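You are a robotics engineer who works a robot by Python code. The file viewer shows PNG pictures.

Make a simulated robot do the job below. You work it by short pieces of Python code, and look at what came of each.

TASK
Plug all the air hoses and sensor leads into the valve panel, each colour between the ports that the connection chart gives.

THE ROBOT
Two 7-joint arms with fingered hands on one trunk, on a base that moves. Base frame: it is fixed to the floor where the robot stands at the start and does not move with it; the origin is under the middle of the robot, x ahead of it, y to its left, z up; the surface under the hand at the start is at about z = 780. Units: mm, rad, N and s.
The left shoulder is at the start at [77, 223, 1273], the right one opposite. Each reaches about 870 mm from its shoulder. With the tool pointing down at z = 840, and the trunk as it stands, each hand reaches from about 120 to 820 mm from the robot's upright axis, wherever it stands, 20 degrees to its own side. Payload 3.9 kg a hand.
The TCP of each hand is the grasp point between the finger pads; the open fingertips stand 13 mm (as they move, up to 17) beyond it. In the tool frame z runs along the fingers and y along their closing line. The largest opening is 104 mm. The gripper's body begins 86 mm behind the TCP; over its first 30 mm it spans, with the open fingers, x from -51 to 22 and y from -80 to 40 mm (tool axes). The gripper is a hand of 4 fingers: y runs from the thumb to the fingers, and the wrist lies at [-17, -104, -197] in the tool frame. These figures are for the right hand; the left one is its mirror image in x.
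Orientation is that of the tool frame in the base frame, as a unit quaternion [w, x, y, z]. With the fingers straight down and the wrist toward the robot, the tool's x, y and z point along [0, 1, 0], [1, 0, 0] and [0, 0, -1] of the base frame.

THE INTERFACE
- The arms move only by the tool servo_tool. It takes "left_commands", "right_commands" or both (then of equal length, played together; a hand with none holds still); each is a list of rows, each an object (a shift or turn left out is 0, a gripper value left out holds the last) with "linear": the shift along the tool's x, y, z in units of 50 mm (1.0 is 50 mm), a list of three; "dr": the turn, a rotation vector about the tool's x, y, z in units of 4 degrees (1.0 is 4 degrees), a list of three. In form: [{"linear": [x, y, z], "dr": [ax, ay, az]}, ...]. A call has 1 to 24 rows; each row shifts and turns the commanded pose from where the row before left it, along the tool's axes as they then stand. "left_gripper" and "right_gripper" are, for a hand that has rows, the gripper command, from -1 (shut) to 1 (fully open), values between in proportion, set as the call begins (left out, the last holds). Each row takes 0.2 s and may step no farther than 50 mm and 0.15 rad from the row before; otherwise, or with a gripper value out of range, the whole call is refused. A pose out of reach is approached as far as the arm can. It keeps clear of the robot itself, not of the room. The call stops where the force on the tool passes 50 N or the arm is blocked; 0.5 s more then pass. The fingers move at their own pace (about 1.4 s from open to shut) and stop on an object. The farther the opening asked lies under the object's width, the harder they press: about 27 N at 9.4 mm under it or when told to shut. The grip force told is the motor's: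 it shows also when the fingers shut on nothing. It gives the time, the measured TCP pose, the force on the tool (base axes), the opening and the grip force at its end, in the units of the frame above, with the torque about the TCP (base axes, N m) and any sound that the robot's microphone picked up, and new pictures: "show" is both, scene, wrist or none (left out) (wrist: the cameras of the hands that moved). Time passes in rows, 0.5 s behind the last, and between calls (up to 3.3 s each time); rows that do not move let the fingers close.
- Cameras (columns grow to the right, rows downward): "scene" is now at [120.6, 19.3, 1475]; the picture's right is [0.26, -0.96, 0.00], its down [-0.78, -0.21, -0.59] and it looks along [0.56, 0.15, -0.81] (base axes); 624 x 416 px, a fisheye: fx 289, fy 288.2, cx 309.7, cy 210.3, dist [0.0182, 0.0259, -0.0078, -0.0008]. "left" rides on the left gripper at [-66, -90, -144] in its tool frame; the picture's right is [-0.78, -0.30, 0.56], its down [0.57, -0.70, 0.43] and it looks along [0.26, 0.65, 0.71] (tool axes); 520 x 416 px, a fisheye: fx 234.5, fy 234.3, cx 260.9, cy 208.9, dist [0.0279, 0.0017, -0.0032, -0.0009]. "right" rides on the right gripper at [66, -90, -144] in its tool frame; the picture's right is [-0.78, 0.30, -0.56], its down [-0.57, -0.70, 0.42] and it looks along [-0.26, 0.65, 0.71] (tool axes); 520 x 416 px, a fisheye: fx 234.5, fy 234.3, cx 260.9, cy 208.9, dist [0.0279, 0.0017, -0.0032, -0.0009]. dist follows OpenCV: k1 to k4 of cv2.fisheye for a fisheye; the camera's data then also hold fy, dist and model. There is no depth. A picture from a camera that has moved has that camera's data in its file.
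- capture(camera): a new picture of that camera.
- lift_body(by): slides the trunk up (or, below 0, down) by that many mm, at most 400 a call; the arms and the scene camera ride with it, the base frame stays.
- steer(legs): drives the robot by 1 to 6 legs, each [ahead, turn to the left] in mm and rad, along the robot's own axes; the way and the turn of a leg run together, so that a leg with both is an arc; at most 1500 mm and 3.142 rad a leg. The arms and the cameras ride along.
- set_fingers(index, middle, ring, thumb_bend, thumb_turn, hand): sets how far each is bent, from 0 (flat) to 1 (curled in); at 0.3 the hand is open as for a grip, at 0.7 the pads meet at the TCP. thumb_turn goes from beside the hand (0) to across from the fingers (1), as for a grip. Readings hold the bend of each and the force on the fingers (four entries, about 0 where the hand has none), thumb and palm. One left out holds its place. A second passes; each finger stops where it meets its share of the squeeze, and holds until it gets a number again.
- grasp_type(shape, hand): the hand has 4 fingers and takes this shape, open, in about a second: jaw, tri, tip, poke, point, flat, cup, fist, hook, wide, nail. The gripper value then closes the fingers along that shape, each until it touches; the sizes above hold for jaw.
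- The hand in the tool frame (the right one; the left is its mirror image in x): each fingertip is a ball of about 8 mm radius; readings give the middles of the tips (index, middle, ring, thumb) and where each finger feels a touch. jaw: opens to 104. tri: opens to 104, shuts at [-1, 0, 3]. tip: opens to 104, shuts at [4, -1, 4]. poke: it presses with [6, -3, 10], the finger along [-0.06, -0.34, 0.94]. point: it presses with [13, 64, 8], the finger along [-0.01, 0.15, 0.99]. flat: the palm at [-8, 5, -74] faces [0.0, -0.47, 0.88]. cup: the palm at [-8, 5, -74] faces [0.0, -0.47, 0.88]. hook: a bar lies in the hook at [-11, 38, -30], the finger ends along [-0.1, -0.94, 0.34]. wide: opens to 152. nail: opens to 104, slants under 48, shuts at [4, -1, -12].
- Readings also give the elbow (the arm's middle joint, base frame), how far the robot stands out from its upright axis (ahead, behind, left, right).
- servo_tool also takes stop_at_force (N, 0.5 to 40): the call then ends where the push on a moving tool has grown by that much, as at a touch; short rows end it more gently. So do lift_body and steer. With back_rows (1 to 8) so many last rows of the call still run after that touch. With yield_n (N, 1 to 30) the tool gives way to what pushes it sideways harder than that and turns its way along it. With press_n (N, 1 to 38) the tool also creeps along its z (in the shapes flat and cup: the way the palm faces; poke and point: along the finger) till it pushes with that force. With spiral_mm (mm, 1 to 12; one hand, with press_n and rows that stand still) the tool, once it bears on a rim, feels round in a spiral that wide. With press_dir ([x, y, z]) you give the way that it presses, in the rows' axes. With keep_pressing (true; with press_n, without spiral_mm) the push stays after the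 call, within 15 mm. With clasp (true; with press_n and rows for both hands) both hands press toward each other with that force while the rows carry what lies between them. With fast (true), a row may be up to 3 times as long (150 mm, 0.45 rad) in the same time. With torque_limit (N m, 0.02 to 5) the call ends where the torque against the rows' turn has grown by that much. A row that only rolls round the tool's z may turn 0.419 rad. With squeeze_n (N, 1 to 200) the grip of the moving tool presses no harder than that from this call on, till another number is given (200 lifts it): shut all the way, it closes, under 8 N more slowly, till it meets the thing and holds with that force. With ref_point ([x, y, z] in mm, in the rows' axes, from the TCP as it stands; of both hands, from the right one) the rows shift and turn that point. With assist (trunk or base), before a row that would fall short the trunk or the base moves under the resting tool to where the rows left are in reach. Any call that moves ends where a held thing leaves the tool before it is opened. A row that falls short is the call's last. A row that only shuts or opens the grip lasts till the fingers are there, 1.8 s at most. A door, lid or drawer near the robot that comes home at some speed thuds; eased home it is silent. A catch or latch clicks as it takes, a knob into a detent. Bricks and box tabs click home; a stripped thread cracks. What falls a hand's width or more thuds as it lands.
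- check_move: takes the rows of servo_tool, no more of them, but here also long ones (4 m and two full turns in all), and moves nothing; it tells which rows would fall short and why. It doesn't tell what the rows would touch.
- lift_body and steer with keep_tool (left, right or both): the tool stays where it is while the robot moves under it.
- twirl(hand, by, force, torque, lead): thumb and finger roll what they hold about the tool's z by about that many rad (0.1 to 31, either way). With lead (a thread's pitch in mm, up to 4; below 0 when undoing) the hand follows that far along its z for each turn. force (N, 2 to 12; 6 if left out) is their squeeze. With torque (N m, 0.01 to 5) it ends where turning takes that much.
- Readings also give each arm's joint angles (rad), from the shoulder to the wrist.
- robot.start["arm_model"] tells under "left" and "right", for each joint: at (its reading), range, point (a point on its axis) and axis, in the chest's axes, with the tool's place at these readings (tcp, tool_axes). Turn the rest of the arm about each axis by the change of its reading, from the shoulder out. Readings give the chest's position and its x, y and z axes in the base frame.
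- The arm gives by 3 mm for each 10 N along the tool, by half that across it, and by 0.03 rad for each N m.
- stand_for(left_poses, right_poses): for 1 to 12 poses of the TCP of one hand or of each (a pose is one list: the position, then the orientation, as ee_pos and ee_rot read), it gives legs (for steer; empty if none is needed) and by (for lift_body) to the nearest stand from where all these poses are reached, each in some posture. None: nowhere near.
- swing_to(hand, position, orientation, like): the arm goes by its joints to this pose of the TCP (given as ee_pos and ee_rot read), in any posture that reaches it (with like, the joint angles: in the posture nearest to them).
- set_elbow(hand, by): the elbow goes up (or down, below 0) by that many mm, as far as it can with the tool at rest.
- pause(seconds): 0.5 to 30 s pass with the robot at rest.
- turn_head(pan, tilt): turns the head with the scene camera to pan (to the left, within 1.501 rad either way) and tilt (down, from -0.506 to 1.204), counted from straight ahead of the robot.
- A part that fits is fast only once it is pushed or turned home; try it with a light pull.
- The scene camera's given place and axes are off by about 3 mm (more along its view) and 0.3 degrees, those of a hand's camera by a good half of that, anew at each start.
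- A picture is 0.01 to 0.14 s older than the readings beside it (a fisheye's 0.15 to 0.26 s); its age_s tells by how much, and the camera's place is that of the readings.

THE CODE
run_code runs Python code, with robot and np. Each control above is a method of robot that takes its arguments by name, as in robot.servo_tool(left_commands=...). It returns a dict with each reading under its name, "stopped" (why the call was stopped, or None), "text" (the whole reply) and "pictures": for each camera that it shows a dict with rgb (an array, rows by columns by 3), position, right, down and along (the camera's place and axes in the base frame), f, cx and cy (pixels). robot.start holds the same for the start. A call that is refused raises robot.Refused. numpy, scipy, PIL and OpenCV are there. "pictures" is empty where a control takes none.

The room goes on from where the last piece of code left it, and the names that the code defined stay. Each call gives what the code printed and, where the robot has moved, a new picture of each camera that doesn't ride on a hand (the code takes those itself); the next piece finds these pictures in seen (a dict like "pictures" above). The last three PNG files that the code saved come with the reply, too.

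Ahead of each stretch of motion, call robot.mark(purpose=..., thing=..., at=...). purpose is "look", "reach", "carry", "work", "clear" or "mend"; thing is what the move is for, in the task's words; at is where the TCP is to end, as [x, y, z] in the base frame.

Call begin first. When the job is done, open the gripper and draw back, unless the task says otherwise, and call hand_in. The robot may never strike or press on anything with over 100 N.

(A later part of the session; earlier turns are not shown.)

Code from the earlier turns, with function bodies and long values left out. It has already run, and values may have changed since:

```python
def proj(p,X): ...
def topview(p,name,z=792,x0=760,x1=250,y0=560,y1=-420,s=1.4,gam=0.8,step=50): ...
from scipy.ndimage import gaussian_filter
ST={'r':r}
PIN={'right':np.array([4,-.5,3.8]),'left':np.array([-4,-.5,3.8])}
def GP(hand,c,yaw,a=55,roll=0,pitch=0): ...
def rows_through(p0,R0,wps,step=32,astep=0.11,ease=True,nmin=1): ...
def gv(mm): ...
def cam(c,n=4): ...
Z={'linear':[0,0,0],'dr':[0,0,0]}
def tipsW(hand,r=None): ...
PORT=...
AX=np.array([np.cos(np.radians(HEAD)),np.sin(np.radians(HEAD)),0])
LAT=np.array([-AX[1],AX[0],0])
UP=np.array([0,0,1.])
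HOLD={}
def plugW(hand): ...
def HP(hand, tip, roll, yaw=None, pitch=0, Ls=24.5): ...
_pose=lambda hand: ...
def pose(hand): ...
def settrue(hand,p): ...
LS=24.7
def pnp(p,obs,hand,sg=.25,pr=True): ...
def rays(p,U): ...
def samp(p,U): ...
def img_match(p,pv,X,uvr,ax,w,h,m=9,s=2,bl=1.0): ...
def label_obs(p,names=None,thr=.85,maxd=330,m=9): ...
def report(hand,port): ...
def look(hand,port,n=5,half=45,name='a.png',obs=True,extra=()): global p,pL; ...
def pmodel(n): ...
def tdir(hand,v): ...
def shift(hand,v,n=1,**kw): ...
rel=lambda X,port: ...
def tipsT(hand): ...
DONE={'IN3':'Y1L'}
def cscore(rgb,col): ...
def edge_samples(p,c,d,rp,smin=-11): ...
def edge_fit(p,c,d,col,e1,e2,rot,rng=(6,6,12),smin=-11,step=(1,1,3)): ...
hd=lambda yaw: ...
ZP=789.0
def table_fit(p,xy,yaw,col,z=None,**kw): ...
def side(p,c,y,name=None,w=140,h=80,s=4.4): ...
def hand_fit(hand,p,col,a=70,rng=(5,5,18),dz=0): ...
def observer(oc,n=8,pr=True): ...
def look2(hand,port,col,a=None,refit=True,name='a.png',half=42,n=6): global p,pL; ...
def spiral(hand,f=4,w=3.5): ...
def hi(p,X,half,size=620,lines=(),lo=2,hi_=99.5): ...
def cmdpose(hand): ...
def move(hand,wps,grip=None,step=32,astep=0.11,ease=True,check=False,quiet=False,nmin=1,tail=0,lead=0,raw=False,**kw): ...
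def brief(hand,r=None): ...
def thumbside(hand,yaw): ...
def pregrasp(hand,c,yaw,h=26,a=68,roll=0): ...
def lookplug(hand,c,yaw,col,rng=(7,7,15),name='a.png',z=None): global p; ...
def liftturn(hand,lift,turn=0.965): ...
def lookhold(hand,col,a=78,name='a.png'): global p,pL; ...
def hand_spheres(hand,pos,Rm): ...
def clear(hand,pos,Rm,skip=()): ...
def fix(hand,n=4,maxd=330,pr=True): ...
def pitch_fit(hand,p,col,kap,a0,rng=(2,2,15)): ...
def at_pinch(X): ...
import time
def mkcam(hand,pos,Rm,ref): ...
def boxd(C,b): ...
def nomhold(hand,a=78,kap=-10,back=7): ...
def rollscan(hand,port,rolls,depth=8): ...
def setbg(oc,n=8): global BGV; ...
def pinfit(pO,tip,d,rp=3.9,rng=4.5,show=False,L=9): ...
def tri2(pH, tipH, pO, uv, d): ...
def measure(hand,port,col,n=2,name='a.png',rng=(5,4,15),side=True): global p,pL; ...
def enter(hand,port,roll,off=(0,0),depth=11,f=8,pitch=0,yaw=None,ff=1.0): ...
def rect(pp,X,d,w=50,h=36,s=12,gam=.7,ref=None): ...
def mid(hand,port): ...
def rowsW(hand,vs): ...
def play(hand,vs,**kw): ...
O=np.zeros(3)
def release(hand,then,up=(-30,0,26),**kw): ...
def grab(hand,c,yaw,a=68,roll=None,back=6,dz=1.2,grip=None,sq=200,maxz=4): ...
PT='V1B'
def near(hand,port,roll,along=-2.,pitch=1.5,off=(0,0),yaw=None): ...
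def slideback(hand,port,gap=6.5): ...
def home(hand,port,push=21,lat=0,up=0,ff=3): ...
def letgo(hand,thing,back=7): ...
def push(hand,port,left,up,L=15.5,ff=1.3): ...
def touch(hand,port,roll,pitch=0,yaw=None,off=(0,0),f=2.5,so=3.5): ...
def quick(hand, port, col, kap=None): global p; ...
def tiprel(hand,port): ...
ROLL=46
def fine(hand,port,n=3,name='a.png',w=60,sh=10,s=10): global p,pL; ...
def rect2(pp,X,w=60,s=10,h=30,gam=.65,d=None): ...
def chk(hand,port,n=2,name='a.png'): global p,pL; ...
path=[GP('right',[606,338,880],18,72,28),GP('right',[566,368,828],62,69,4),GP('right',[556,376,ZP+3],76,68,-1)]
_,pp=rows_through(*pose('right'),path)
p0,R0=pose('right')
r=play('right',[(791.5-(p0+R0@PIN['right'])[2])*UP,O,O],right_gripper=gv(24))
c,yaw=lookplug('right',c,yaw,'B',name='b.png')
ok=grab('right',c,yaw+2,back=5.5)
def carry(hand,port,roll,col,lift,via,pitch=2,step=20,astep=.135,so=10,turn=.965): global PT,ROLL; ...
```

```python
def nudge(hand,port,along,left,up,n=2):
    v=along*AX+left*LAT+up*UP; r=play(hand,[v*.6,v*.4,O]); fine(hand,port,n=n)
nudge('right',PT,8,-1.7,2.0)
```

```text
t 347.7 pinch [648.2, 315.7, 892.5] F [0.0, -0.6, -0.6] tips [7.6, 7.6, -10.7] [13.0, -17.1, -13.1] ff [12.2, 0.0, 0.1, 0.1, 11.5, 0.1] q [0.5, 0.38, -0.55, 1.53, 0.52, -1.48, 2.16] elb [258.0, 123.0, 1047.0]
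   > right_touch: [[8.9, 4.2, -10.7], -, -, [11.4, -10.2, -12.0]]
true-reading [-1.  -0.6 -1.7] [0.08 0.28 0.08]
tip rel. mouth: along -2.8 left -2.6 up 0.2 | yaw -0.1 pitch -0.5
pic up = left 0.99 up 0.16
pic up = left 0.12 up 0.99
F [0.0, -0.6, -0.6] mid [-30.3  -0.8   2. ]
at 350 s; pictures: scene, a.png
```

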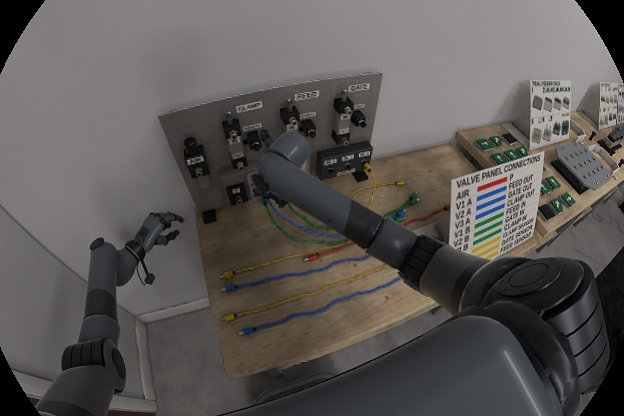

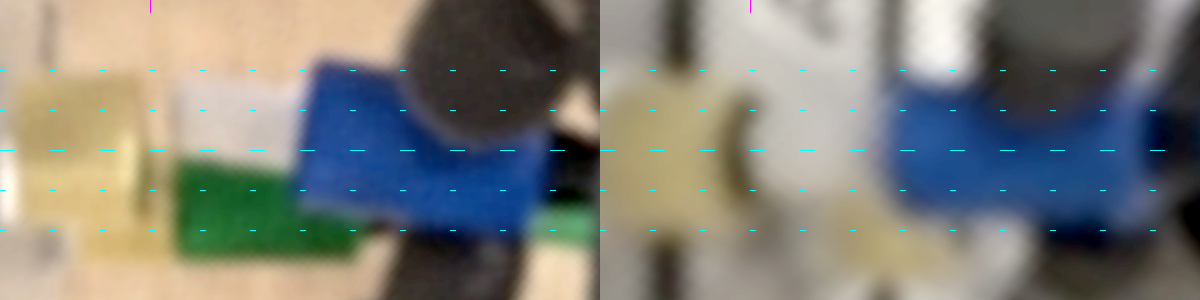

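```python
def settle(hand,port,maxit=5,tol=1.2):
    prev=None
    for k in range(maxit):
        q=cam(hand,1); c,d=plugW(hand); u,v=np.round(proj(q,c+12*d)).astype(int)
        a=gaussian_filter(np.asarray(q['rgb'],float)[v-18:v+18,u-18:u+18],(1,1,0))
        if prev is not None:
            e=np.sqrt(np.mean((a/a.mean()-prev/prev.mean())**2))*100; print('chg %.1f'%e,end=' ')
            if e<tol: break
        prev=a; time.sleep(2)
    print()
settle('right',PT,tol=2); fine('right',PT,n=2)
```

```text
chg 2.0 chg 1.4 
true-reading [-1.1 -0.7 -1.3] [-0.09  0.03  0.08]
tip rel. mouth: along -3.0 left -2.7 up 0.7 | yaw -0.0 pitch -0.2
pic up = left 0.99 up 0.16
pic up = left 0.12 up 0.99
F [0.0, -0.6, -0.6] mid [-30.3  -0.8   2. ]
at 354 s; pictures: a.png
```

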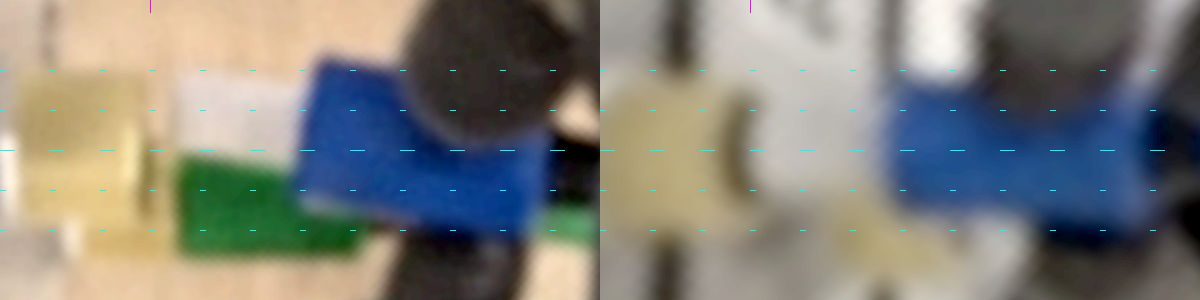

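```python
def start(hand,port,left,up,gap=2.5,depth=4.5,l2=0,u2=0):
    robot.mark(purpose='work',thing='plug into '+port,at=(pose(hand)[0]+(gap+12)*AX).round().tolist())
    v=left*LAT+up*UP; w=l2*LAT+u2*UP
    r=play(hand,[v+max(gap-2.5,0)*AX,min(gap,2.5)*.6*AX,(min(gap,2.5)*.4+1)*AX,(depth-1)/2*AX+.3*w,(depth-1)/2*AX+.7*w,O]); fine(hand,port,n=2)
start('right',PT,-3.2,-1.3,gap=2.8,depth=5,l2=1)
```

```text
t 355.2 pinch [654.0, 311.7, 891.5] F [-3.9, 0.2, -0.6] tips [7.6, 7.6, -10.7] [13.0, -17.1, -13.1] ff [12.6, 0.0, 0.1, 0.1, 12.4, 0.0] q [0.52, 0.37, -0.55, 1.5, 0.53, -1.47, 2.15] elb [265.0, 121.0, 1050.0]
   > right_touch: [[9.4, 3.9, -10.0], -, -, [11.1, -11.7, -13.5]]
true-reading [-1.1  0.3 -1.2] [ 0.16 -0.03  0.08]
tip rel. mouth: along 2.8 left -5.5 up -0.3 | yaw -0.1 pitch -0.2
pic up = left 0.98 up 0.18
pic up = left 0.12 up 0.99
F [-3.9, 0.2, -0.6] mid [-24.4  -4.6   0.9]
at 355 s; pictures: scene, a.png
```

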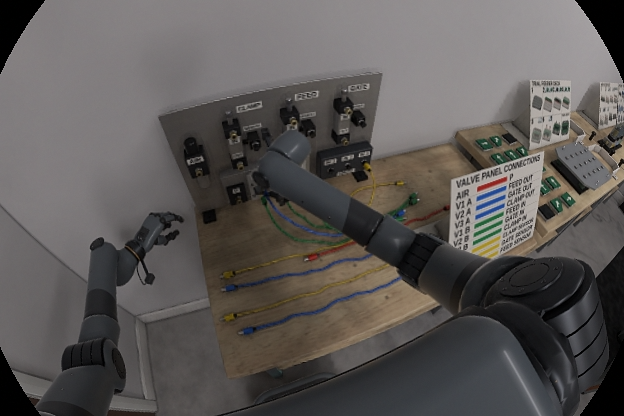

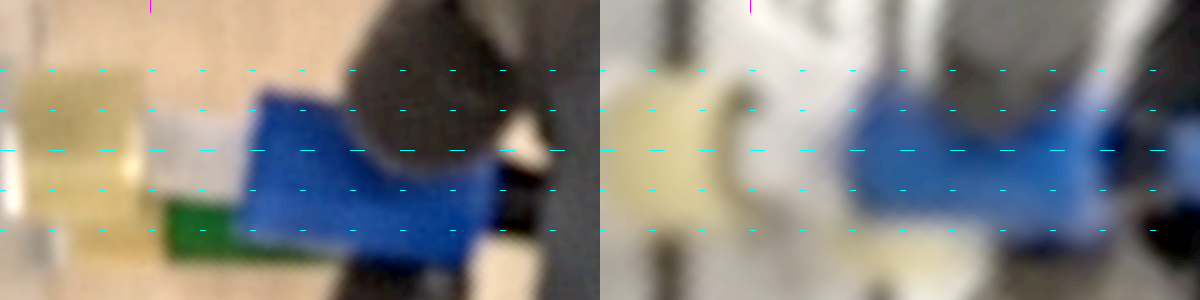

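```python
r=play('right',[1.5*AX+2*LAT,2*AX+1.8*LAT,2.5*AX+.7*LAT,2.5*AX]); chk('right',PT,name='b.png')
F=-r['right_force'][0]
r=play('right',[-F*.3*AX,O],squeeze_n=1); chk('right',PT)
```

```text
t 356.4 pinch [658.7, 317.5, 890.9] F [-12.0, -4.0, -0.4] tips [7.6, 7.6, -10.7] [13.0, -17.1, -13.1] ff [16.4, 0.1, 0.0, 0.0, 12.8, 0.1] q [0.55, 0.36, -0.55, 1.46, 0.53, -1.47, 2.15] elb [271.0, 128.0, 1051.0]
   > right_touch: [[8.7, 4.2, -11.8], -, -, [11.4, -11.3, -13.3]]
true-reading [ 0.2 -1.3 -0.2] [0.07 0.09 0.04]
mid [-19.8   1.3   0.3]
t 356.8 pinch [658.5, 317.4, 891.6] F [-5.9, -3.3, -2.2] tips [7.5, 9.0, -10.3] [13.0, -17.1, -13.1] ff [12.0, 0.0, 0.0, 0.0, 8.3, 0.0] q [0.54, 0.36, -0.55, 1.48, 0.53, -1.47, 2.15] elb [270.0, 126.0, 1052.0]
   > right_touch: [[8.8, 4.6, -11.2], -, -, [12.1, -11.7, -13.1]]
true-reading [ 0.4 -0.6 -0.6] [-0.01  0.06 -0.09]
mid [-20.    0.8   0.4]
at 357 s; pictures: scene, b.png, a.png
```

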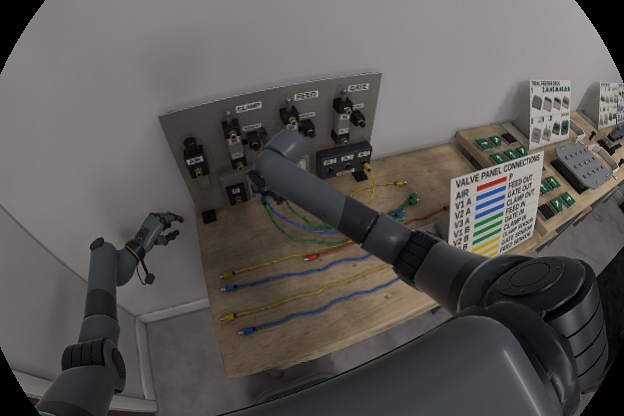

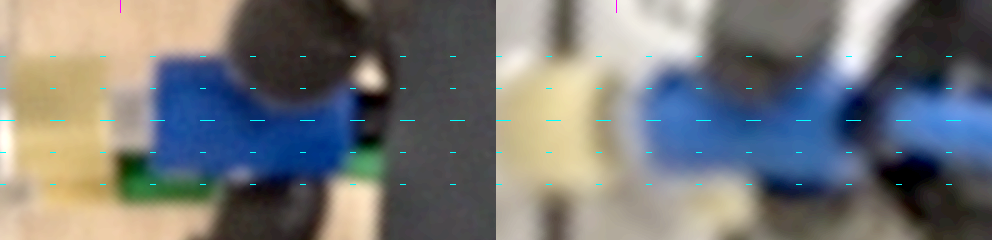

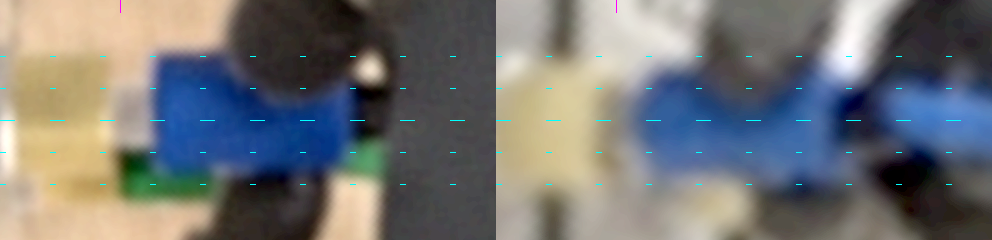

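```python
r=play('right',[-1.2*LAT-.8*UP-1*AX,O,O])
```

```text
t 357.5 pinch [658.3, 317.2, 891.4] F [-4.07, -2.16, -0.75] tips [7.5, 9.0, -10.3] [13.0, -17.1, -13.1] ff [10.4, 0.0, 0.1, 0.0, 8.5, 0.0] q [0.54, 0.36, -0.55, 1.47, 0.53, -1.47, 2.15] elb [270.0, 126.0, 1055.0]
   > right_touch: [[9.1, 3.8, -10.2], -, -, [12.0, -9.7, -13.2]]
at 358 s; pictures: scene
```

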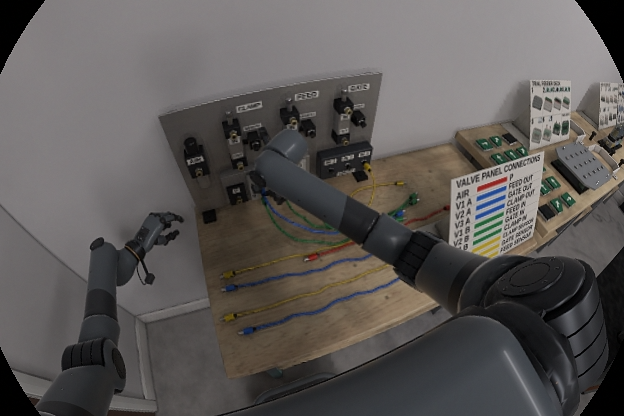

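```python
r=play('right',[-1.0*AX,O,O,O],squeeze_n=1); print(r['right_grip_force'],r['right_grip_width'])
```

```text
t 358.4 pinch [658.1, 317.1, 891.5] F [-2.52, -1.82, -0.84] tips [7.5, 9.0, -10.3] [13.0, -17.1, -13.1] ff [10.0, 0.1, 0.1, 0.0, 7.9, 0.0] q [0.54, 0.36, -0.55, 1.48, 0.53, -1.47, 2.15] elb [268.0, 128.0, 1050.0]
   > right_touch: [[9.6, 3.4, -10.7], -, -, [12.1, -10.1, -12.8]]
9.0 11.3
at 358 s; pictures: scene
```

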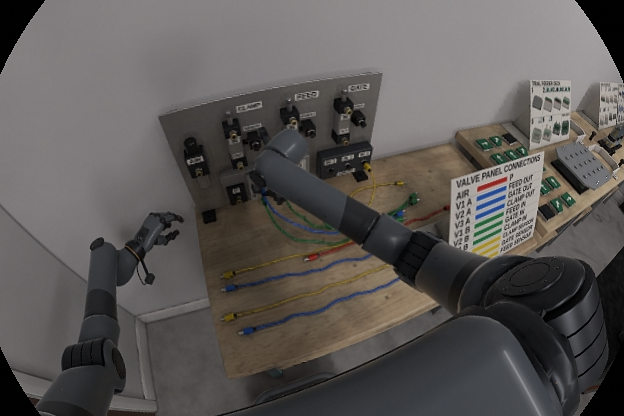

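```python
def PP(hand,port,along,roll,a=70,kap=16,off=(0,0)):
    sv=HOLD[hand]; sg=1 if hand=='right' else -1; k=np.radians(kap); aa=np.radians(a)
    HOLD[hand]=(PIN[hand]+[0,-1,0],np.array([sg*np.sin(aa)*np.cos(k),-np.sin(aa)*np.sin(k),np.cos(aa)]))
    T=HP(hand,PORT[port]+along*AX+off[0]*LAT+off[1]*UP,roll,Ls=0); HOLD[hand]=sv; return T
for a in (62,66,70):
  for roll in (35,42,50): print(a,roll,clear('right',*PP('right',PT,-26,roll,a=a),skip=[PT]))
```

```text
62 35 [(17.4, 'cam', 'cS'), (20.8, 'cam', 'csens'), (21.9, 'tIP', 'manifold')]
62 42 [(21.2, 'cam', 'csens'), (21.9, 'tIP', 'manifold'), (23.4, 'iDIP', 'V1Bplug')]
62 50 [(19.0, 'iDIP', 'V1Bplug'), (21.0, 'iPIP', 'V2Bplug'), (21.0, 'cam', 'fcyl')]
66 35 [(12.2, 'cam', 'csens'), (13.9, 'cam', 'cS'), (20.6, 'cam', 'ccyl')]
66 42 [(13.7, 'cam', 'csens'), (21.2, 'tIP', 'manifold'), (21.4, 'cam', 'cS')]
66 50 [(11.5, 'cam', 'fcyl'), (18.9, 'iDIP', 'V1Bplug'), (19.0, 'cam', 'fIN')]
70 35 [(5.1, 'cam', 'csens'), (12.5, 'cam', 'cS'), (19.0, 'cam', 'ccyl')]
70 42 [(8.3, 'cam', 'csens'), (20.4, 'tIP', 'manifold'), (20.9, 'cam', 'cS')]
70 50 [(4.3, 'cam', 'fcyl'), (18.2, 'cam', 'fIN'), (18.7, 'iDIP', 'V1Bplug')]
at 358 s; pictures: none, as the robot has not moved
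```

```python
def behind(hand,port,gap,roll,a=67,grip=20,kap=16):
    p0,R0=pose(hand); F=max(-np.array(ST['r'][hand+'_force'])@AX,0)
    T=PP(hand,port,-(gap+23.6+8.5),roll,a=a,kap=kap)
    rows,_=rows_through(p0,R0,[T],step=8,astep=.125,ease=False)
    r=robot.servo_tool(**{hand+'_commands':rowsW(hand,[-.35*F*AX])+[Z]*2+rows,hand+'_gripper':gv(grip)},squeeze_n=200); ST['r']=r; brief(hand); chk(hand,port)
behind('right',PT,4.7,42)
```

```text
t 361.3 pinch [647.2, 318.8, 893.2] F [-0.2, 0.6, 0.1] tips [9.1, 16.7, -12.1] [0.5, -19.4, -13.6] ff [0.0, 0.0, 0.0, 0.1, 0.1, 0.0] q [0.53, 0.23, -0.51, 1.47, 0.37, -1.66, 2.68] elb [264.0, 164.0, 1040.0]
true-reading [-1.7 -1.1 -1.4] [-0.13  0.06 -0.03]
mid [-36.5  -1.   -0.2]
at 361 s; pictures: scene, a.png
```

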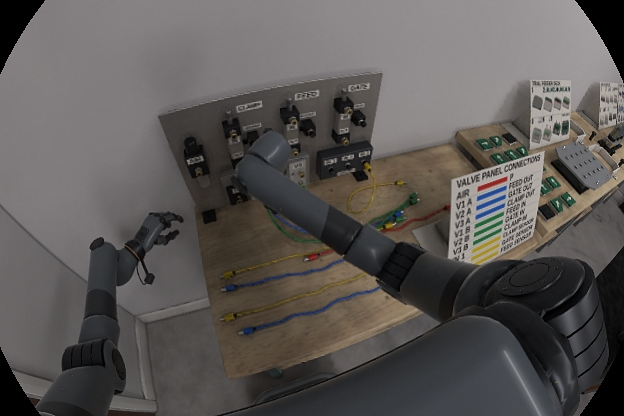

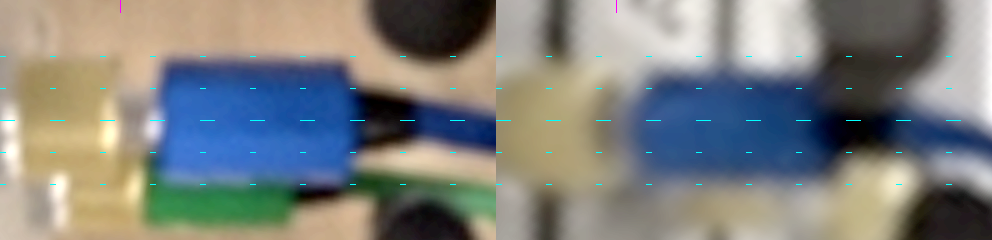

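```python
def home(hand,port,push=19,lat=0,up=-.5,ff=1.5):
    m=mid(hand,port); v=(lat-m[1])*LAT+(up-m[2])*UP
    r=play(hand,[v+1*AX,O,O]+[(push-1)/4*AX+ff/4*UP]*4+[O],squeeze_n=200,**{hand+'_gripper':-1}); chk(hand,port); return r
r=home('right',PT)
```

```text
t 363.4 pinch [654.5, 317.7, 890.0] F [-24.5, -2.9, -3.5] tips [7.6, 6.9, -12.1] [-1.6, -8.1, -15.8] ff [36.5, 0.0, 0.0, 0.0, 15.4, 0.1] q [0.57, 0.22, -0.51, 1.4, 0.38, -1.65, 2.67] elb [276.0, 169.0, 1046.0]
   > right_touch: [[10.3, 3.1, -11.1], -, -, [1.9, -3.7, -15.4]]
true-reading [-1.2 -0.5 -0.8] [ 0.03  0.13 -0.07]
mid [-31.4  -2.2  -3.3]
at 363 s; pictures: scene, a.png
```

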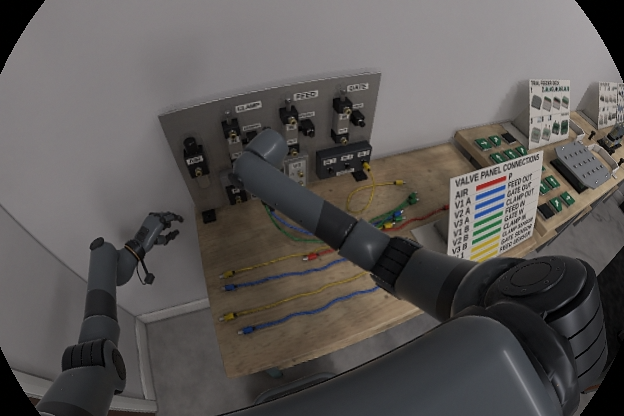

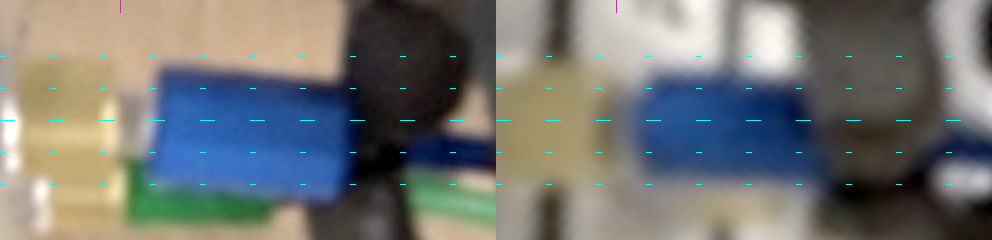

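```python
r=play('right',[1.6*LAT+.8*UP-.5*AX]*2+[O]); chk('right',PT)
```

```text
t 364.4 pinch [657.3, 319.2, 891.3] F [-12.3, -5.2, -2.4] tips [7.6, 6.9, -12.1] [-1.6, -8.1, -15.8] ff [35.0, 0.0, 0.0, 0.1, 13.9, 0.0] q [0.57, 0.21, -0.51, 1.39, 0.38, -1.65, 2.68] elb [278.0, 175.0, 1046.0]
   > right_touch: [[9.9, 3.9, -10.4], -, -, [1.8, -3.0, -15.1]]
   > heard: snap
true-reading [-0.4  0.1 -0.6] [0.08 0.08 0.07]
mid [-28.6  -0.5  -2. ]
at 364 s; pictures: scene, a.png
```

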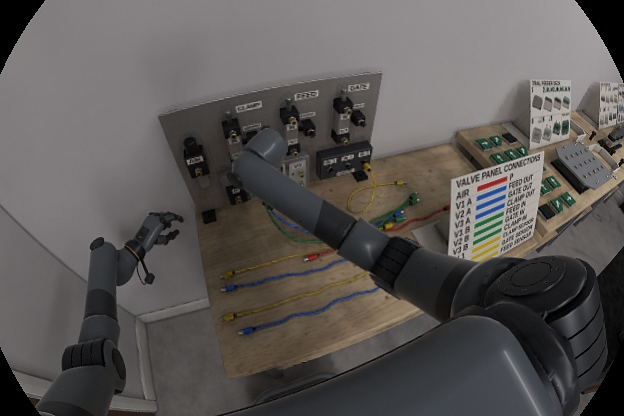

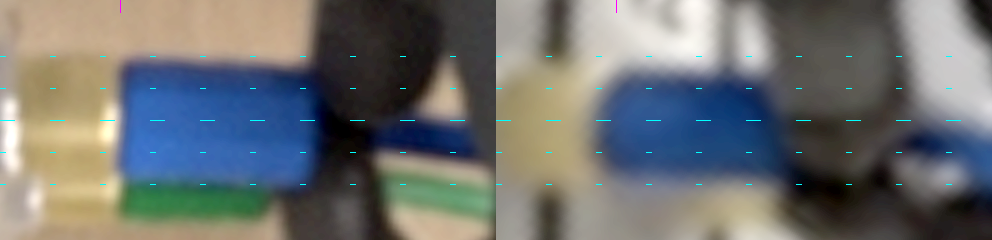

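```python
DONE['V1A']='B1L'
def home(hand,port,push=18,lat=0,up=-.3,ff=3):
    m=mid(hand,port); v=(lat-m[1])*LAT+(up-m[2])*UP; ty=-pose(hand)[1][:,1]; ty-=AX*(ty@AX); ty/=np.linalg.norm(ty)
    r=play(hand,[v+1*AX,O,O]+[(push-1)/4*AX+ff*k*ty for k in (.1,.3,.3,.3)]+[O],squeeze_n=200,**{hand+'_gripper':-1}); chk(hand,port); return r
pS=cam('scene',8); topview(pS,'a.png',z=786,x0=700,x1=300,y0=540,y1=-300,s=1.55,step=20)
```

```text
at 364 s; pictures: a.png
```

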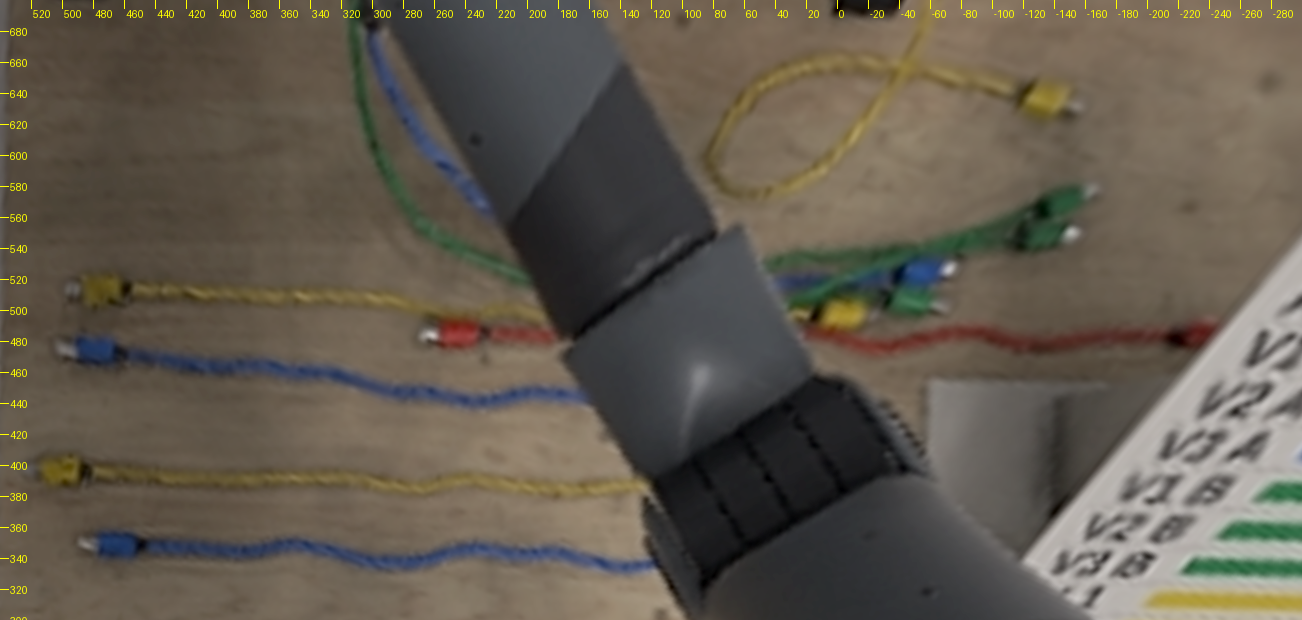

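```python
nomhold('right',82,-11,5); rollscan('right','P',[-30,-25,-20,-15,10,20,25,30])
for roll in (-25,-20,-15,25): print(roll,clear('right',*PP('right','P',-26,roll,a=67),skip=['P']))
def letgo(hand,thing,back=5):
    p0,R0=pose(hand); robot.mark(purpose='clear',thing=thing,at=(p0-back*AX).round().tolist())
    play(hand,[-back*AX,O],**{hand+'_gripper':gv(26)}); return p0,R0
p0,R0=letgo('right','blue hose plug in V1A')
T=GP('right',[482,243,ZP+28],88,74,0)
robot.mark(purpose='reach',thing='red hose plug',at=T[0].round().tolist())
r=move('right',[(p0-20*AX-26*R0[:,2],R0),GP('right',[560,285,915],30,72,22),GP('right',[492,250,850],78,74,3),T],step=28,astep=.135)
c,yaw=lookplug('right',np.array([483,247,ZP]),90,'R')
```

```text
P -30 [(25.4, 'iPIP', 'manifold'), (25.9, 'iPIP', 'V1Aplug'), (27.9, 'iPIP', 'V1A')] err 0.158 chart 203 margin 0.04
P -25 [(21.9, 'iPIP', 'V1Aplug'), (24.3, 'iPIP', 'V1A'), (25.3, 'rPIP', 'V1Ahose')] err 0.119 chart 203 margin 0.06
P -20 [(18.3, 'iPIP', 'V1Aplug'), (21.0, 'iPIP', 'V1A'), (22.0, 'rPIP', 'V1Ahose')] err 0.079 chart 203 margin 0.07
P -15 [(11.1, 'cam', 'air'), (15.1, 'iPIP', 'V1Aplug'), (18.3, 'iPIP', 'V1A')] err 0.039 chart 202 margin 0.08
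P 10 [(-9.7, 'cam', 'AIR'), (-5.3, 'cam', 'air'), (5.5, 'iprox', 'V1Aplug')] err 0.000 chart 202 margin 0.39
P 20 [(-1.5, 'cam', 'air'), (0.6, 'mMCP', 'V1Ahose'), (0.7, 'iMCP', 'V1Aplug')] err 0.000 chart 202 margin 0.45
P 25 [(-5.7, 'iMCP', 'V1Aplug'), (-5.6, 'mMCP', 'V1Ahose'), (3.8, 'iPIP', 'V1Bplug')] err 0.000 chart 202 margin 0.49
P 30 [(-11.7, 'iMCP', 'V1Aplug'), (-11.1, 'mMCP', 'V1Ahose'), (1.6, 'iPIP', 'V1Bplug')] err 0.000 chart 202 margin 0.53
-25 [(20.7, 'tIP', 'manifold'), (27.5, 'cam', 'air'), (27.5, 'iPIP', 'V1Aplug')]
-20 [(15.5, 'cam', 'air'), (20.8, 'tIP', 'manifold'), (24.2, 'iPIP', 'V1Aplug')]
-15 [(5.9, 'cam', 'air'), (20.1, 'cam', 'AIR'), (20.9, 'tIP', 'manifold')]
25 [(7.8, 'iprox', 'V1Ahose'), (8.1, 'cam', 'ccyl'), (11.4, 'iPIP', 'V1Bplug')]
t 365.8 pinch [658.2, 323.3, 895.9] F [1.2, 0.9, 0.9] tips [8.6, 20.6, -12.8] [1.0, -22.3, -13.4] ff [0.1, 0.1, 0.1, 0.0, 0.0, 0.0] q [0.57, 0.21, -0.51, 1.41, 0.37, -1.65, 2.67] elb [276.0, 168.0, 1047.0]
t 370.2 pinch [482.2, 242.4, 817.6] F [-0.2, 0.2, -0.4] tips [8.6, 20.6, -12.8] [1.0, -22.3, -13.4] ff [0.0, 0.1, 0.1, 0.0, 0.0, 0.1] q [0.08, 0.98, -0.92, 2.0, 0.04, -0.87, 1.58] elb [128.0, -30.0, 1093.0]
   err [ 0.2 -0.6  0.6] [ 0.1 -0.  -0.1]
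true-reading [-0.8 -0.7  0.2] [0.01 0.09 0.  ]
plug [482.5 244.4 789. ] yaw 87.1 score 34.3 [-2.6  0.5 -2.9]
at 370 s; pictures: scene, a.png
```

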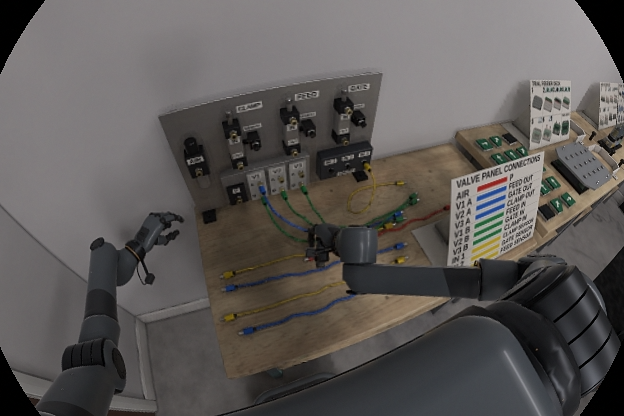

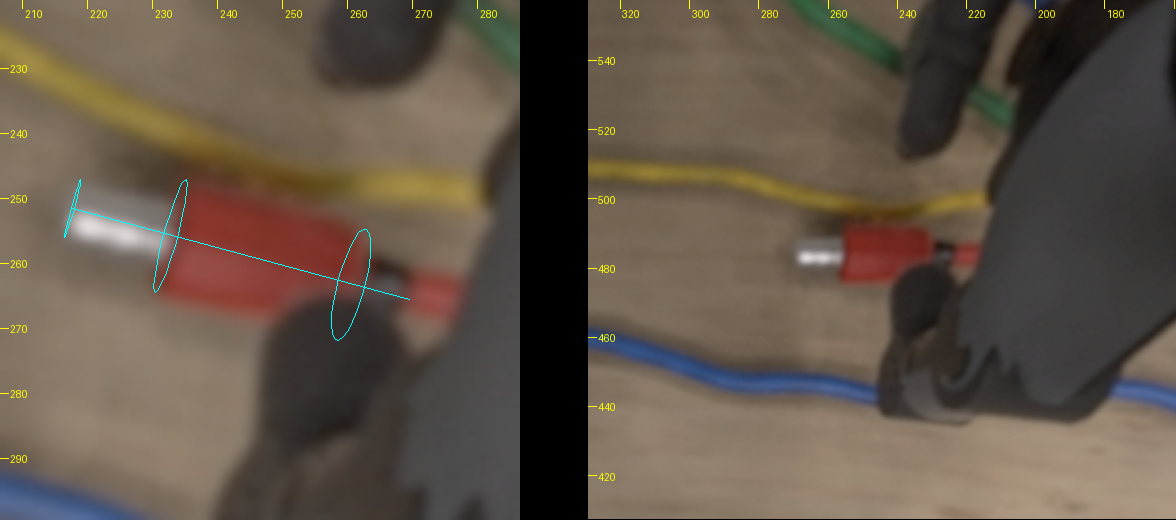

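```python
def highpinch(hand,c,yaw,h=4.5,a=74,roll=0,back=2,off=(0,0),sq=12):
    r=move(hand,[GP(hand,np.array(c)-back*hd(yaw)+[off[0],off[1],h],yaw,a,roll)],step=8,quiet=True)
    if r['stopped']: return False
    print('tips z',[round(float(t[2]),1) for t in tipsW(hand)],'F',r[hand+'_force'])
    r=robot.servo_tool(**{hand+'_commands':[Z]*4,hand+'_gripper':-1},squeeze_n=sq); ST['r']=r
    print('closed: w',r[hand+'_grip_width'],r[hand+'_finger forces'],r.get(hand+'_touch'))
    return r[hand+'_grip_width']>3.5
ok=highpinch('right',c,yaw)
cd=np.array([572,425,ZP]); yd=68
if ok:
    robot.mark(purpose='carry',thing='red hose plug, to free table for a full grip',at=GP('right',cd,yd,68)[0].round().tolist())
    r=move('right',[GP('right',[484,256,808],87,74,0),GP('right',[510,335,814],76,72,0),GP('right',[563,410,804],69,69,0),GP('right',cd+[0,0,4],yd,68,-1)],step=24)
    c,yaw=lookplug('right',cd+2*hd(yd),yd,'R')
```

```text
tips z [792.9, 793.9] F [-0.1, -1.0, -0.1]
closed: w 7.1 [10.4, 0.1, 0.0, 0.0, 10.4, 0.0] [[3.8, 3.7, -5.9], None, None, [2.7, -10.0, -8.8]]
t 376.6 pinch [573.2, 425.4, 794.2] F [0.0, 0.9, 0.4] tips [8.1, 8.7, -11.4] [-0.2, -15.7, -13.1] ff [10.2, 0.0, 0.0, 0.0, 10.4, 0.1] q [0.38, 0.28, -1.03, 1.43, -0.19, -1.14, 1.94] elb [215.0, 148.0, 1016.0]
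   > right_touch: [[3.6, 3.5, -6.1], -, -, [1.5, -11.7, -7.4]]
   err [1.2 0.3 1.2] [-0.2  0.1  0.1]
true-reading [ 0.6 -0.8  0.5] [-0.1  -0.1  -0.03]
plug [570.6 426.7 789. ] yaw 67.6 score 28.5 [-1.   1.9 -0.4]
at 377 s; pictures: scene, a.png
```

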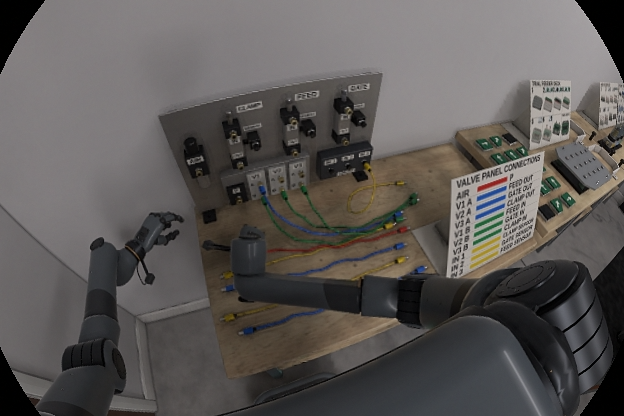

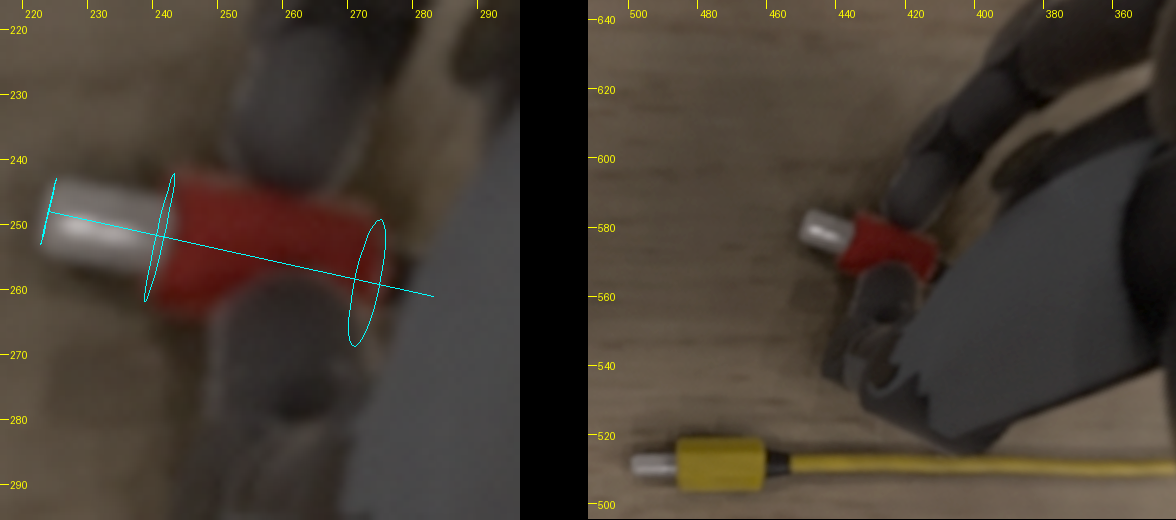

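```python
nomhold('right',82,-11,5)
for roll in (-14,-20):
    move('right',[HP('right',PORT['P']+[-60,20,-25],roll*.5,yaw=35,Ls=LS),HP('right',PORT['P']+10*AX,roll,Ls=LS),PP('right','P',-18,roll-3,a=64)],check=True)
```

```text
17 right hand would fall short: row 11, 12, 13, 14, 15 (row 11: the arm is stretched; short by 3.0 mm and 0.052 rad; the last pose is in reach with the trunk moved by -150.0 mm; with assist the robot looks for a place from which the rows are in reach)
17 right hand would fall short: row 10, 11, 14, 15, 16 (row 10: the arm would meet the robot's body; short by 6.0 mm and 0.07 rad; the last pose is in reach with the trunk moved by -250.0 mm; with assist the robot looks for a place from which the rows are in reach)
at 377 s; pictures: scene
```

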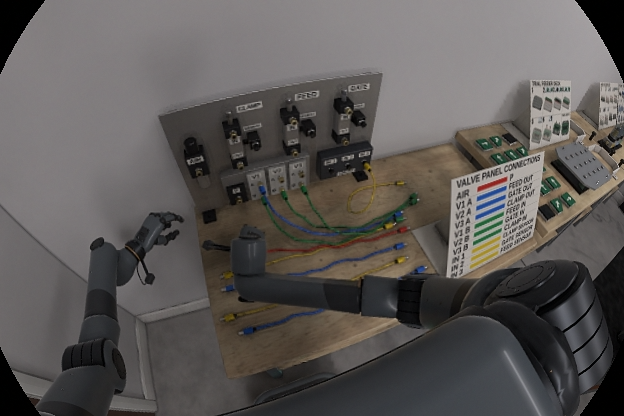

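```python
for pit,yw in ((0,-1.5),(4,-1.5),(4,3),(7,0)):
  for roll in (8,12,15,18):
    print(pit,yw,roll,clear('right',*HP('right',PORT['P']+8*AX,roll,Ls=LS,pitch=pit,yaw=yw),skip=['P']))
for roll in (10,15,20): print(roll,clear('right',*PP('right','P',-26,roll,a=62),skip=['P']))
move('right',[HP('right',PORT['P']+[-60,20,-25],8,yaw=35,Ls=LS),HP('right',PORT['P']+10*AX,14,Ls=LS,pitch=4),PP('right','P',-18,15,a=62)],check=True);
```

```text
0 -1.5 8 [(-13.7, 'cam', 'AIR'), (-5.3, 'cam', 'air'), (7.1, 'iprox', 'V1Aplug')]
0 -1.5 12 [(-5.3, 'cam', 'air'), (-4.9, 'cam', 'AIR'), (4.1, 'iprox', 'V1Aplug')]
0 -1.5 15 [(-5.3, 'cam', 'air'), (2.4, 'iprox', 'V1Aplug'), (2.9, 'cam', 'AIR')]
0 -1.5 18 [(-4.3, 'cam', 'air'), (1.3, 'iprox', 'V1Aplug'), (3.1, 'mMCP', 'V1Ahose')]
4 -1.5 8 [(-8.7, 'cam', 'AIR'), (5.6, 'cam', 'air'), (6.9, 'iprox', 'V1Aplug')]
4 -1.5 12 [(-2.2, 'cam', 'AIR'), (4.3, 'iprox', 'V1Aplug'), (5.9, 'cam', 'air')]
4 -1.5 15 [(2.8, 'iprox', 'V1Aplug'), (4.7, 'cam', 'AIR'), (4.7, 'rMCP', 'V1Ahose')]
4 -1.5 18 [(0.8, 'rMCP', 'V1Ahose'), (1.9, 'iMCP', 'V1Aplug'), (6.9, 'cam', 'air')]
4 3 8 [(-3.3, 'cam', 'AIR'), (4.7, 'iprox', 'V1Aplug'), (9.7, 'rMCP', 'V1Ahose')]
4 3 12 [(1.8, 'cam', 'AIR'), (2.1, 'iprox', 'V1Aplug'), (4.6, 'rMCP', 'V1Ahose')]
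4 3 15 [(0.7, 'iprox', 'V1Aplug'), (0.9, 'rMCP', 'V1Ahose'), (7.9, 'cam', 'AIR')]
4 3 18 [(-2.8, 'rMCP', 'V1Ahose'), (-0.1, 'iMCP', 'V1Aplug'), (6.0, 'iPIP', 'V1Bplug')]
7 0 8 [(0.3, 'cam', 'AIR'), (6.1, 'iprox', 'V1Aplug'), (9.7, 'rMCP', 'V1Ahose')]
7 0 12 [(3.7, 'iprox', 'V1Aplug'), (4.5, 'rMCP', 'V1Ahose'), (4.6, 'cam', 'AIR')]
7 0 15 [(0.6, 'rMCP', 'V1Ahose'), (2.5, 'iprox', 'V1Aplug'), (8.1, 'iPIP', 'V1Bplug')]
7 0 18 [(-3.1, 'rMCP', 'V1Ahose'), (0.0, 'iMCP', 'V1Aplug'), (6.0, 'iPIP', 'V1Bplug')]
10 [(2.8, 'cam', 'AIR'), (8.9, 'cam', 'air'), (17.2, 'iPIP', 'V1Ahose')]
15 [(9.1, 'cam', 'air'), (13.8, 'iprox', 'V1Ahose'), (14.0, 'cam', 'AIR')]
20 [(10.9, 'iprox', 'V1Ahose'), (13.8, 'cam', 'air'), (15.1, 'iPIP', 'V1Bplug')]
16 every row is in reach
at 377 s; pictures: scene
```

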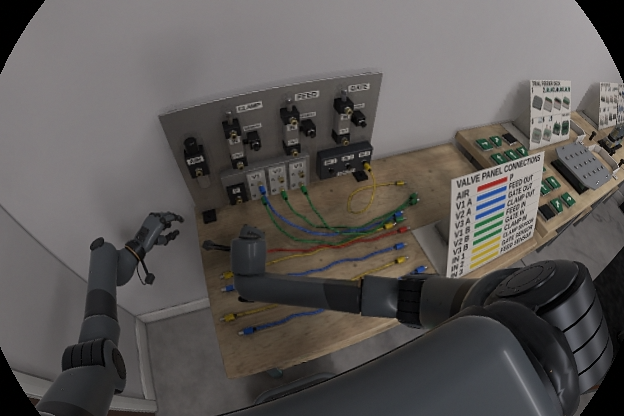

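```python
r=play('right',[-1.5*UP,-1.5*UP,-1*UP],right_gripper=gv(21))
c,yaw=lookplug('right',c,yaw,'R',name='b.png')
ok=grab('right',c,yaw,back=5.5)
if ok: carry('right','P',14,'R',(0,0,22),[(-66,22,-20,32,8)],pitch=3,so=9,turn=.96)
```

```text
t 377.6 pinch [572.2, 425.4, 788.0] F [-0.3, -0.8, 1.2] tips [8.9, 16.5, -11.1] [0.0, -23.5, -13.0] ff [0.1, 0.1, 0.0, 0.0, 0.7, 0.1] q [0.38, 0.28, -1.03, 1.42, -0.2, -1.13, 1.94] elb [217.0, 149.0, 1015.0]
   > right_touch: [-, -, -, [-5.0, -15.9, -6.0]]
true-reading [ 0.9 -0.5  1.6] [ 0.04 -0.01 -0.03]
plug [571.3 427.6 789. ] yaw 73.2 score 35.1 [ 1.2 -0.3  5.6]
down: tips z [np.float64(788.8), np.float64(788.1)] F [-0.1, -0.3, 4.3]
closed: w 8.3 [23.5, 0.0, 0.1, 0.0, 27.5, 0.0] [[5.4, 4.2, -13.0], None, None, [-1.2, -7.3, -13.0]]
t 383.0 pinch [570.0, 423.4, 810.5] F [0.23, -0.01, -0.42] tips [8.0, 8.1, -11.7] [16.2, -14.8, -12.8] ff [10.9, 0.0, 0.0, 0.0, 10.1, 0.0] q [0.37, 0.34, -1.01, 1.52, -0.15, -1.12, 1.84] elb [213.0, 134.0, 1015.0]
   > right_touch: [[10.0, 3.5, -10.3], -, -, [13.4, -9.1, -13.1]]
t 385.3 pinch [642.9, 386.4, 850.8] F [-0.8, -0.3, -0.1] tips [8.0, 8.1, -11.7] [16.5, -13.5, -13.1] ff [10.6, 0.0, 0.0, 0.1, 9.9, 0.0] q [0.68, 0.09, -0.83, 1.14, 0.09, -1.62, 2.33] elb [290.0, 221.0, 1056.0]
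   > right_touch: [[10.1, 5.3, -10.2], -, -, [13.3, -9.8, -12.7]]
   err [-1.3  0.7 -0.8] [-0.7 -0.   0.2]
true-reading [ 0.4 -1.1  0.3] [ 0.16 -0.09 -0.15]
tip rel. mouth: along -10.0 left -0.2 up -0.5 | yaw 0.1 pitch 3.1
pic up = left -0.94 up 0.35
pic up = left 0.02 up 1.00
F [-0.8, -0.3, -0.1] mid [-36.4   0.   -2.5]
at 385 s; pictures: scene, b.png, a.png
```

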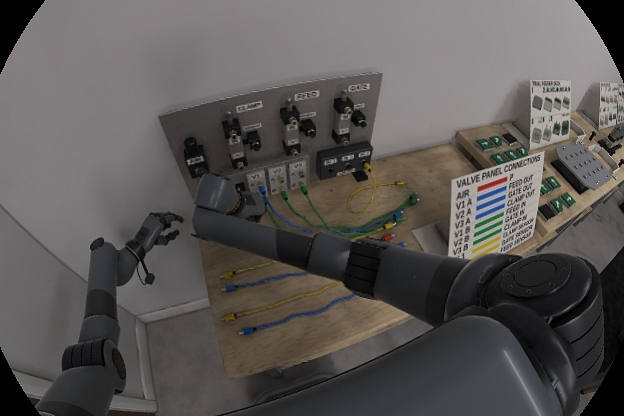

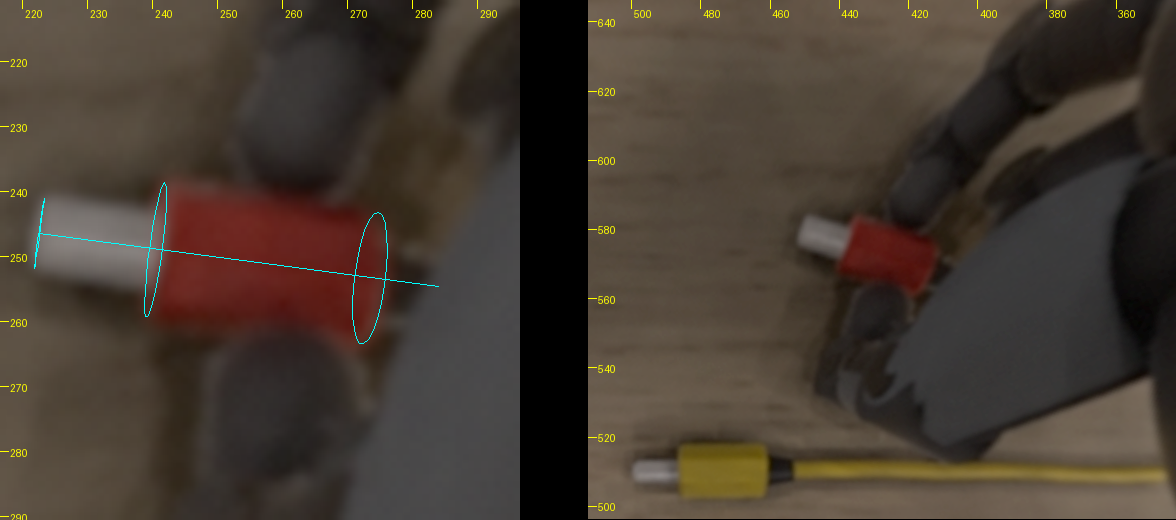

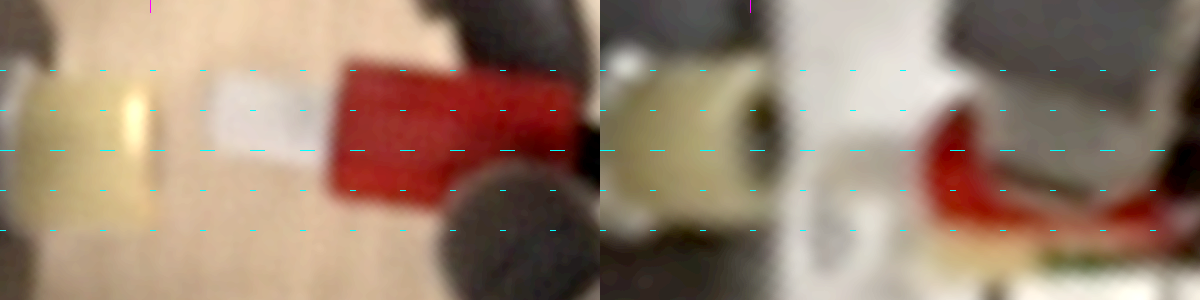

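```python
nudge('right',PT,3.3,4.2,.3)
```

```text
t 386.1 pinch [647.4, 390.1, 852.4] F [0.7, 0.6, 0.5] tips [8.0, 8.1, -11.7] [16.5, -13.5, -13.1] ff [10.6, 0.0, 0.0, 0.1, 9.9, 0.1] q [0.7, 0.07, -0.83, 1.11, 0.09, -1.61, 2.33] elb [293.0, 225.0, 1057.0]
   > right_touch: [[9.5, 5.7, -9.6], -, -, [13.1, -8.9, -13.0]]
true-reading [-0.9 -1.  -0.4] [ 0.02 -0.08 -0.37]
tip rel. mouth: along -6.9 left 3.7 up 0.5 | yaw 0.1 pitch 3.1
pic up = left -0.93 up 0.37
pic up = left 0.02 up 1.00
F [0.7, 0.6, 0.5] mid [-32.    4.   -0.9]
at 386 s; pictures: scene, a.png
```

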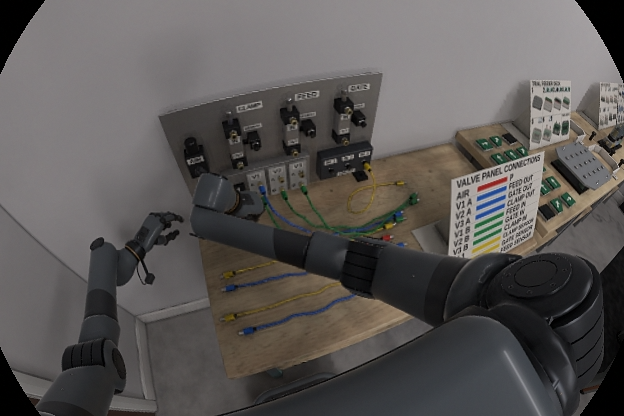

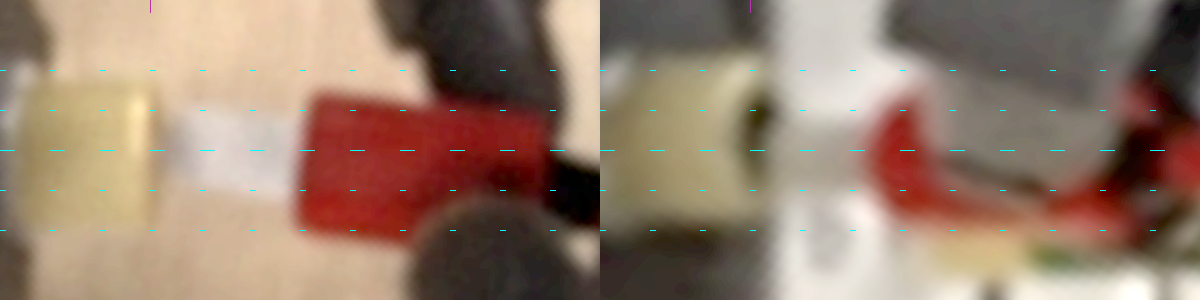

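```python
start('right',PT,.9,.3,gap=1.9,depth=6,l2=-1.2,u2=.8)
```

```text
t 387.4 pinch [652.5, 391.2, 853.2] F [-5.4, 0.8, -2.0] tips [8.0, 8.1, -11.7] [14.7, -14.7, -13.2] ff [11.9, 0.0, 0.1, 0.1, 11.2, 0.0] q [0.72, 0.07, -0.83, 1.07, 0.1, -1.6, 2.32] elb [299.0, 224.0, 1063.0]
   > right_touch: [[9.6, 5.2, -9.7], -, -, [13.4, -8.5, -13.3]]
true-reading [-1.1 -0.9 -0.3] [-0.06 -0.08 -0.23]
tip rel. mouth: along -2.0 left 5.1 up 1.4 | yaw 0.2 pitch 3.1
pic up = left -0.93 up 0.37
pic up = left 0.02 up 1.00
F [-5.4, 0.8, -2.0] mid [-28.    5.6  -0.1]
at 387 s; pictures: scene, a.png
```

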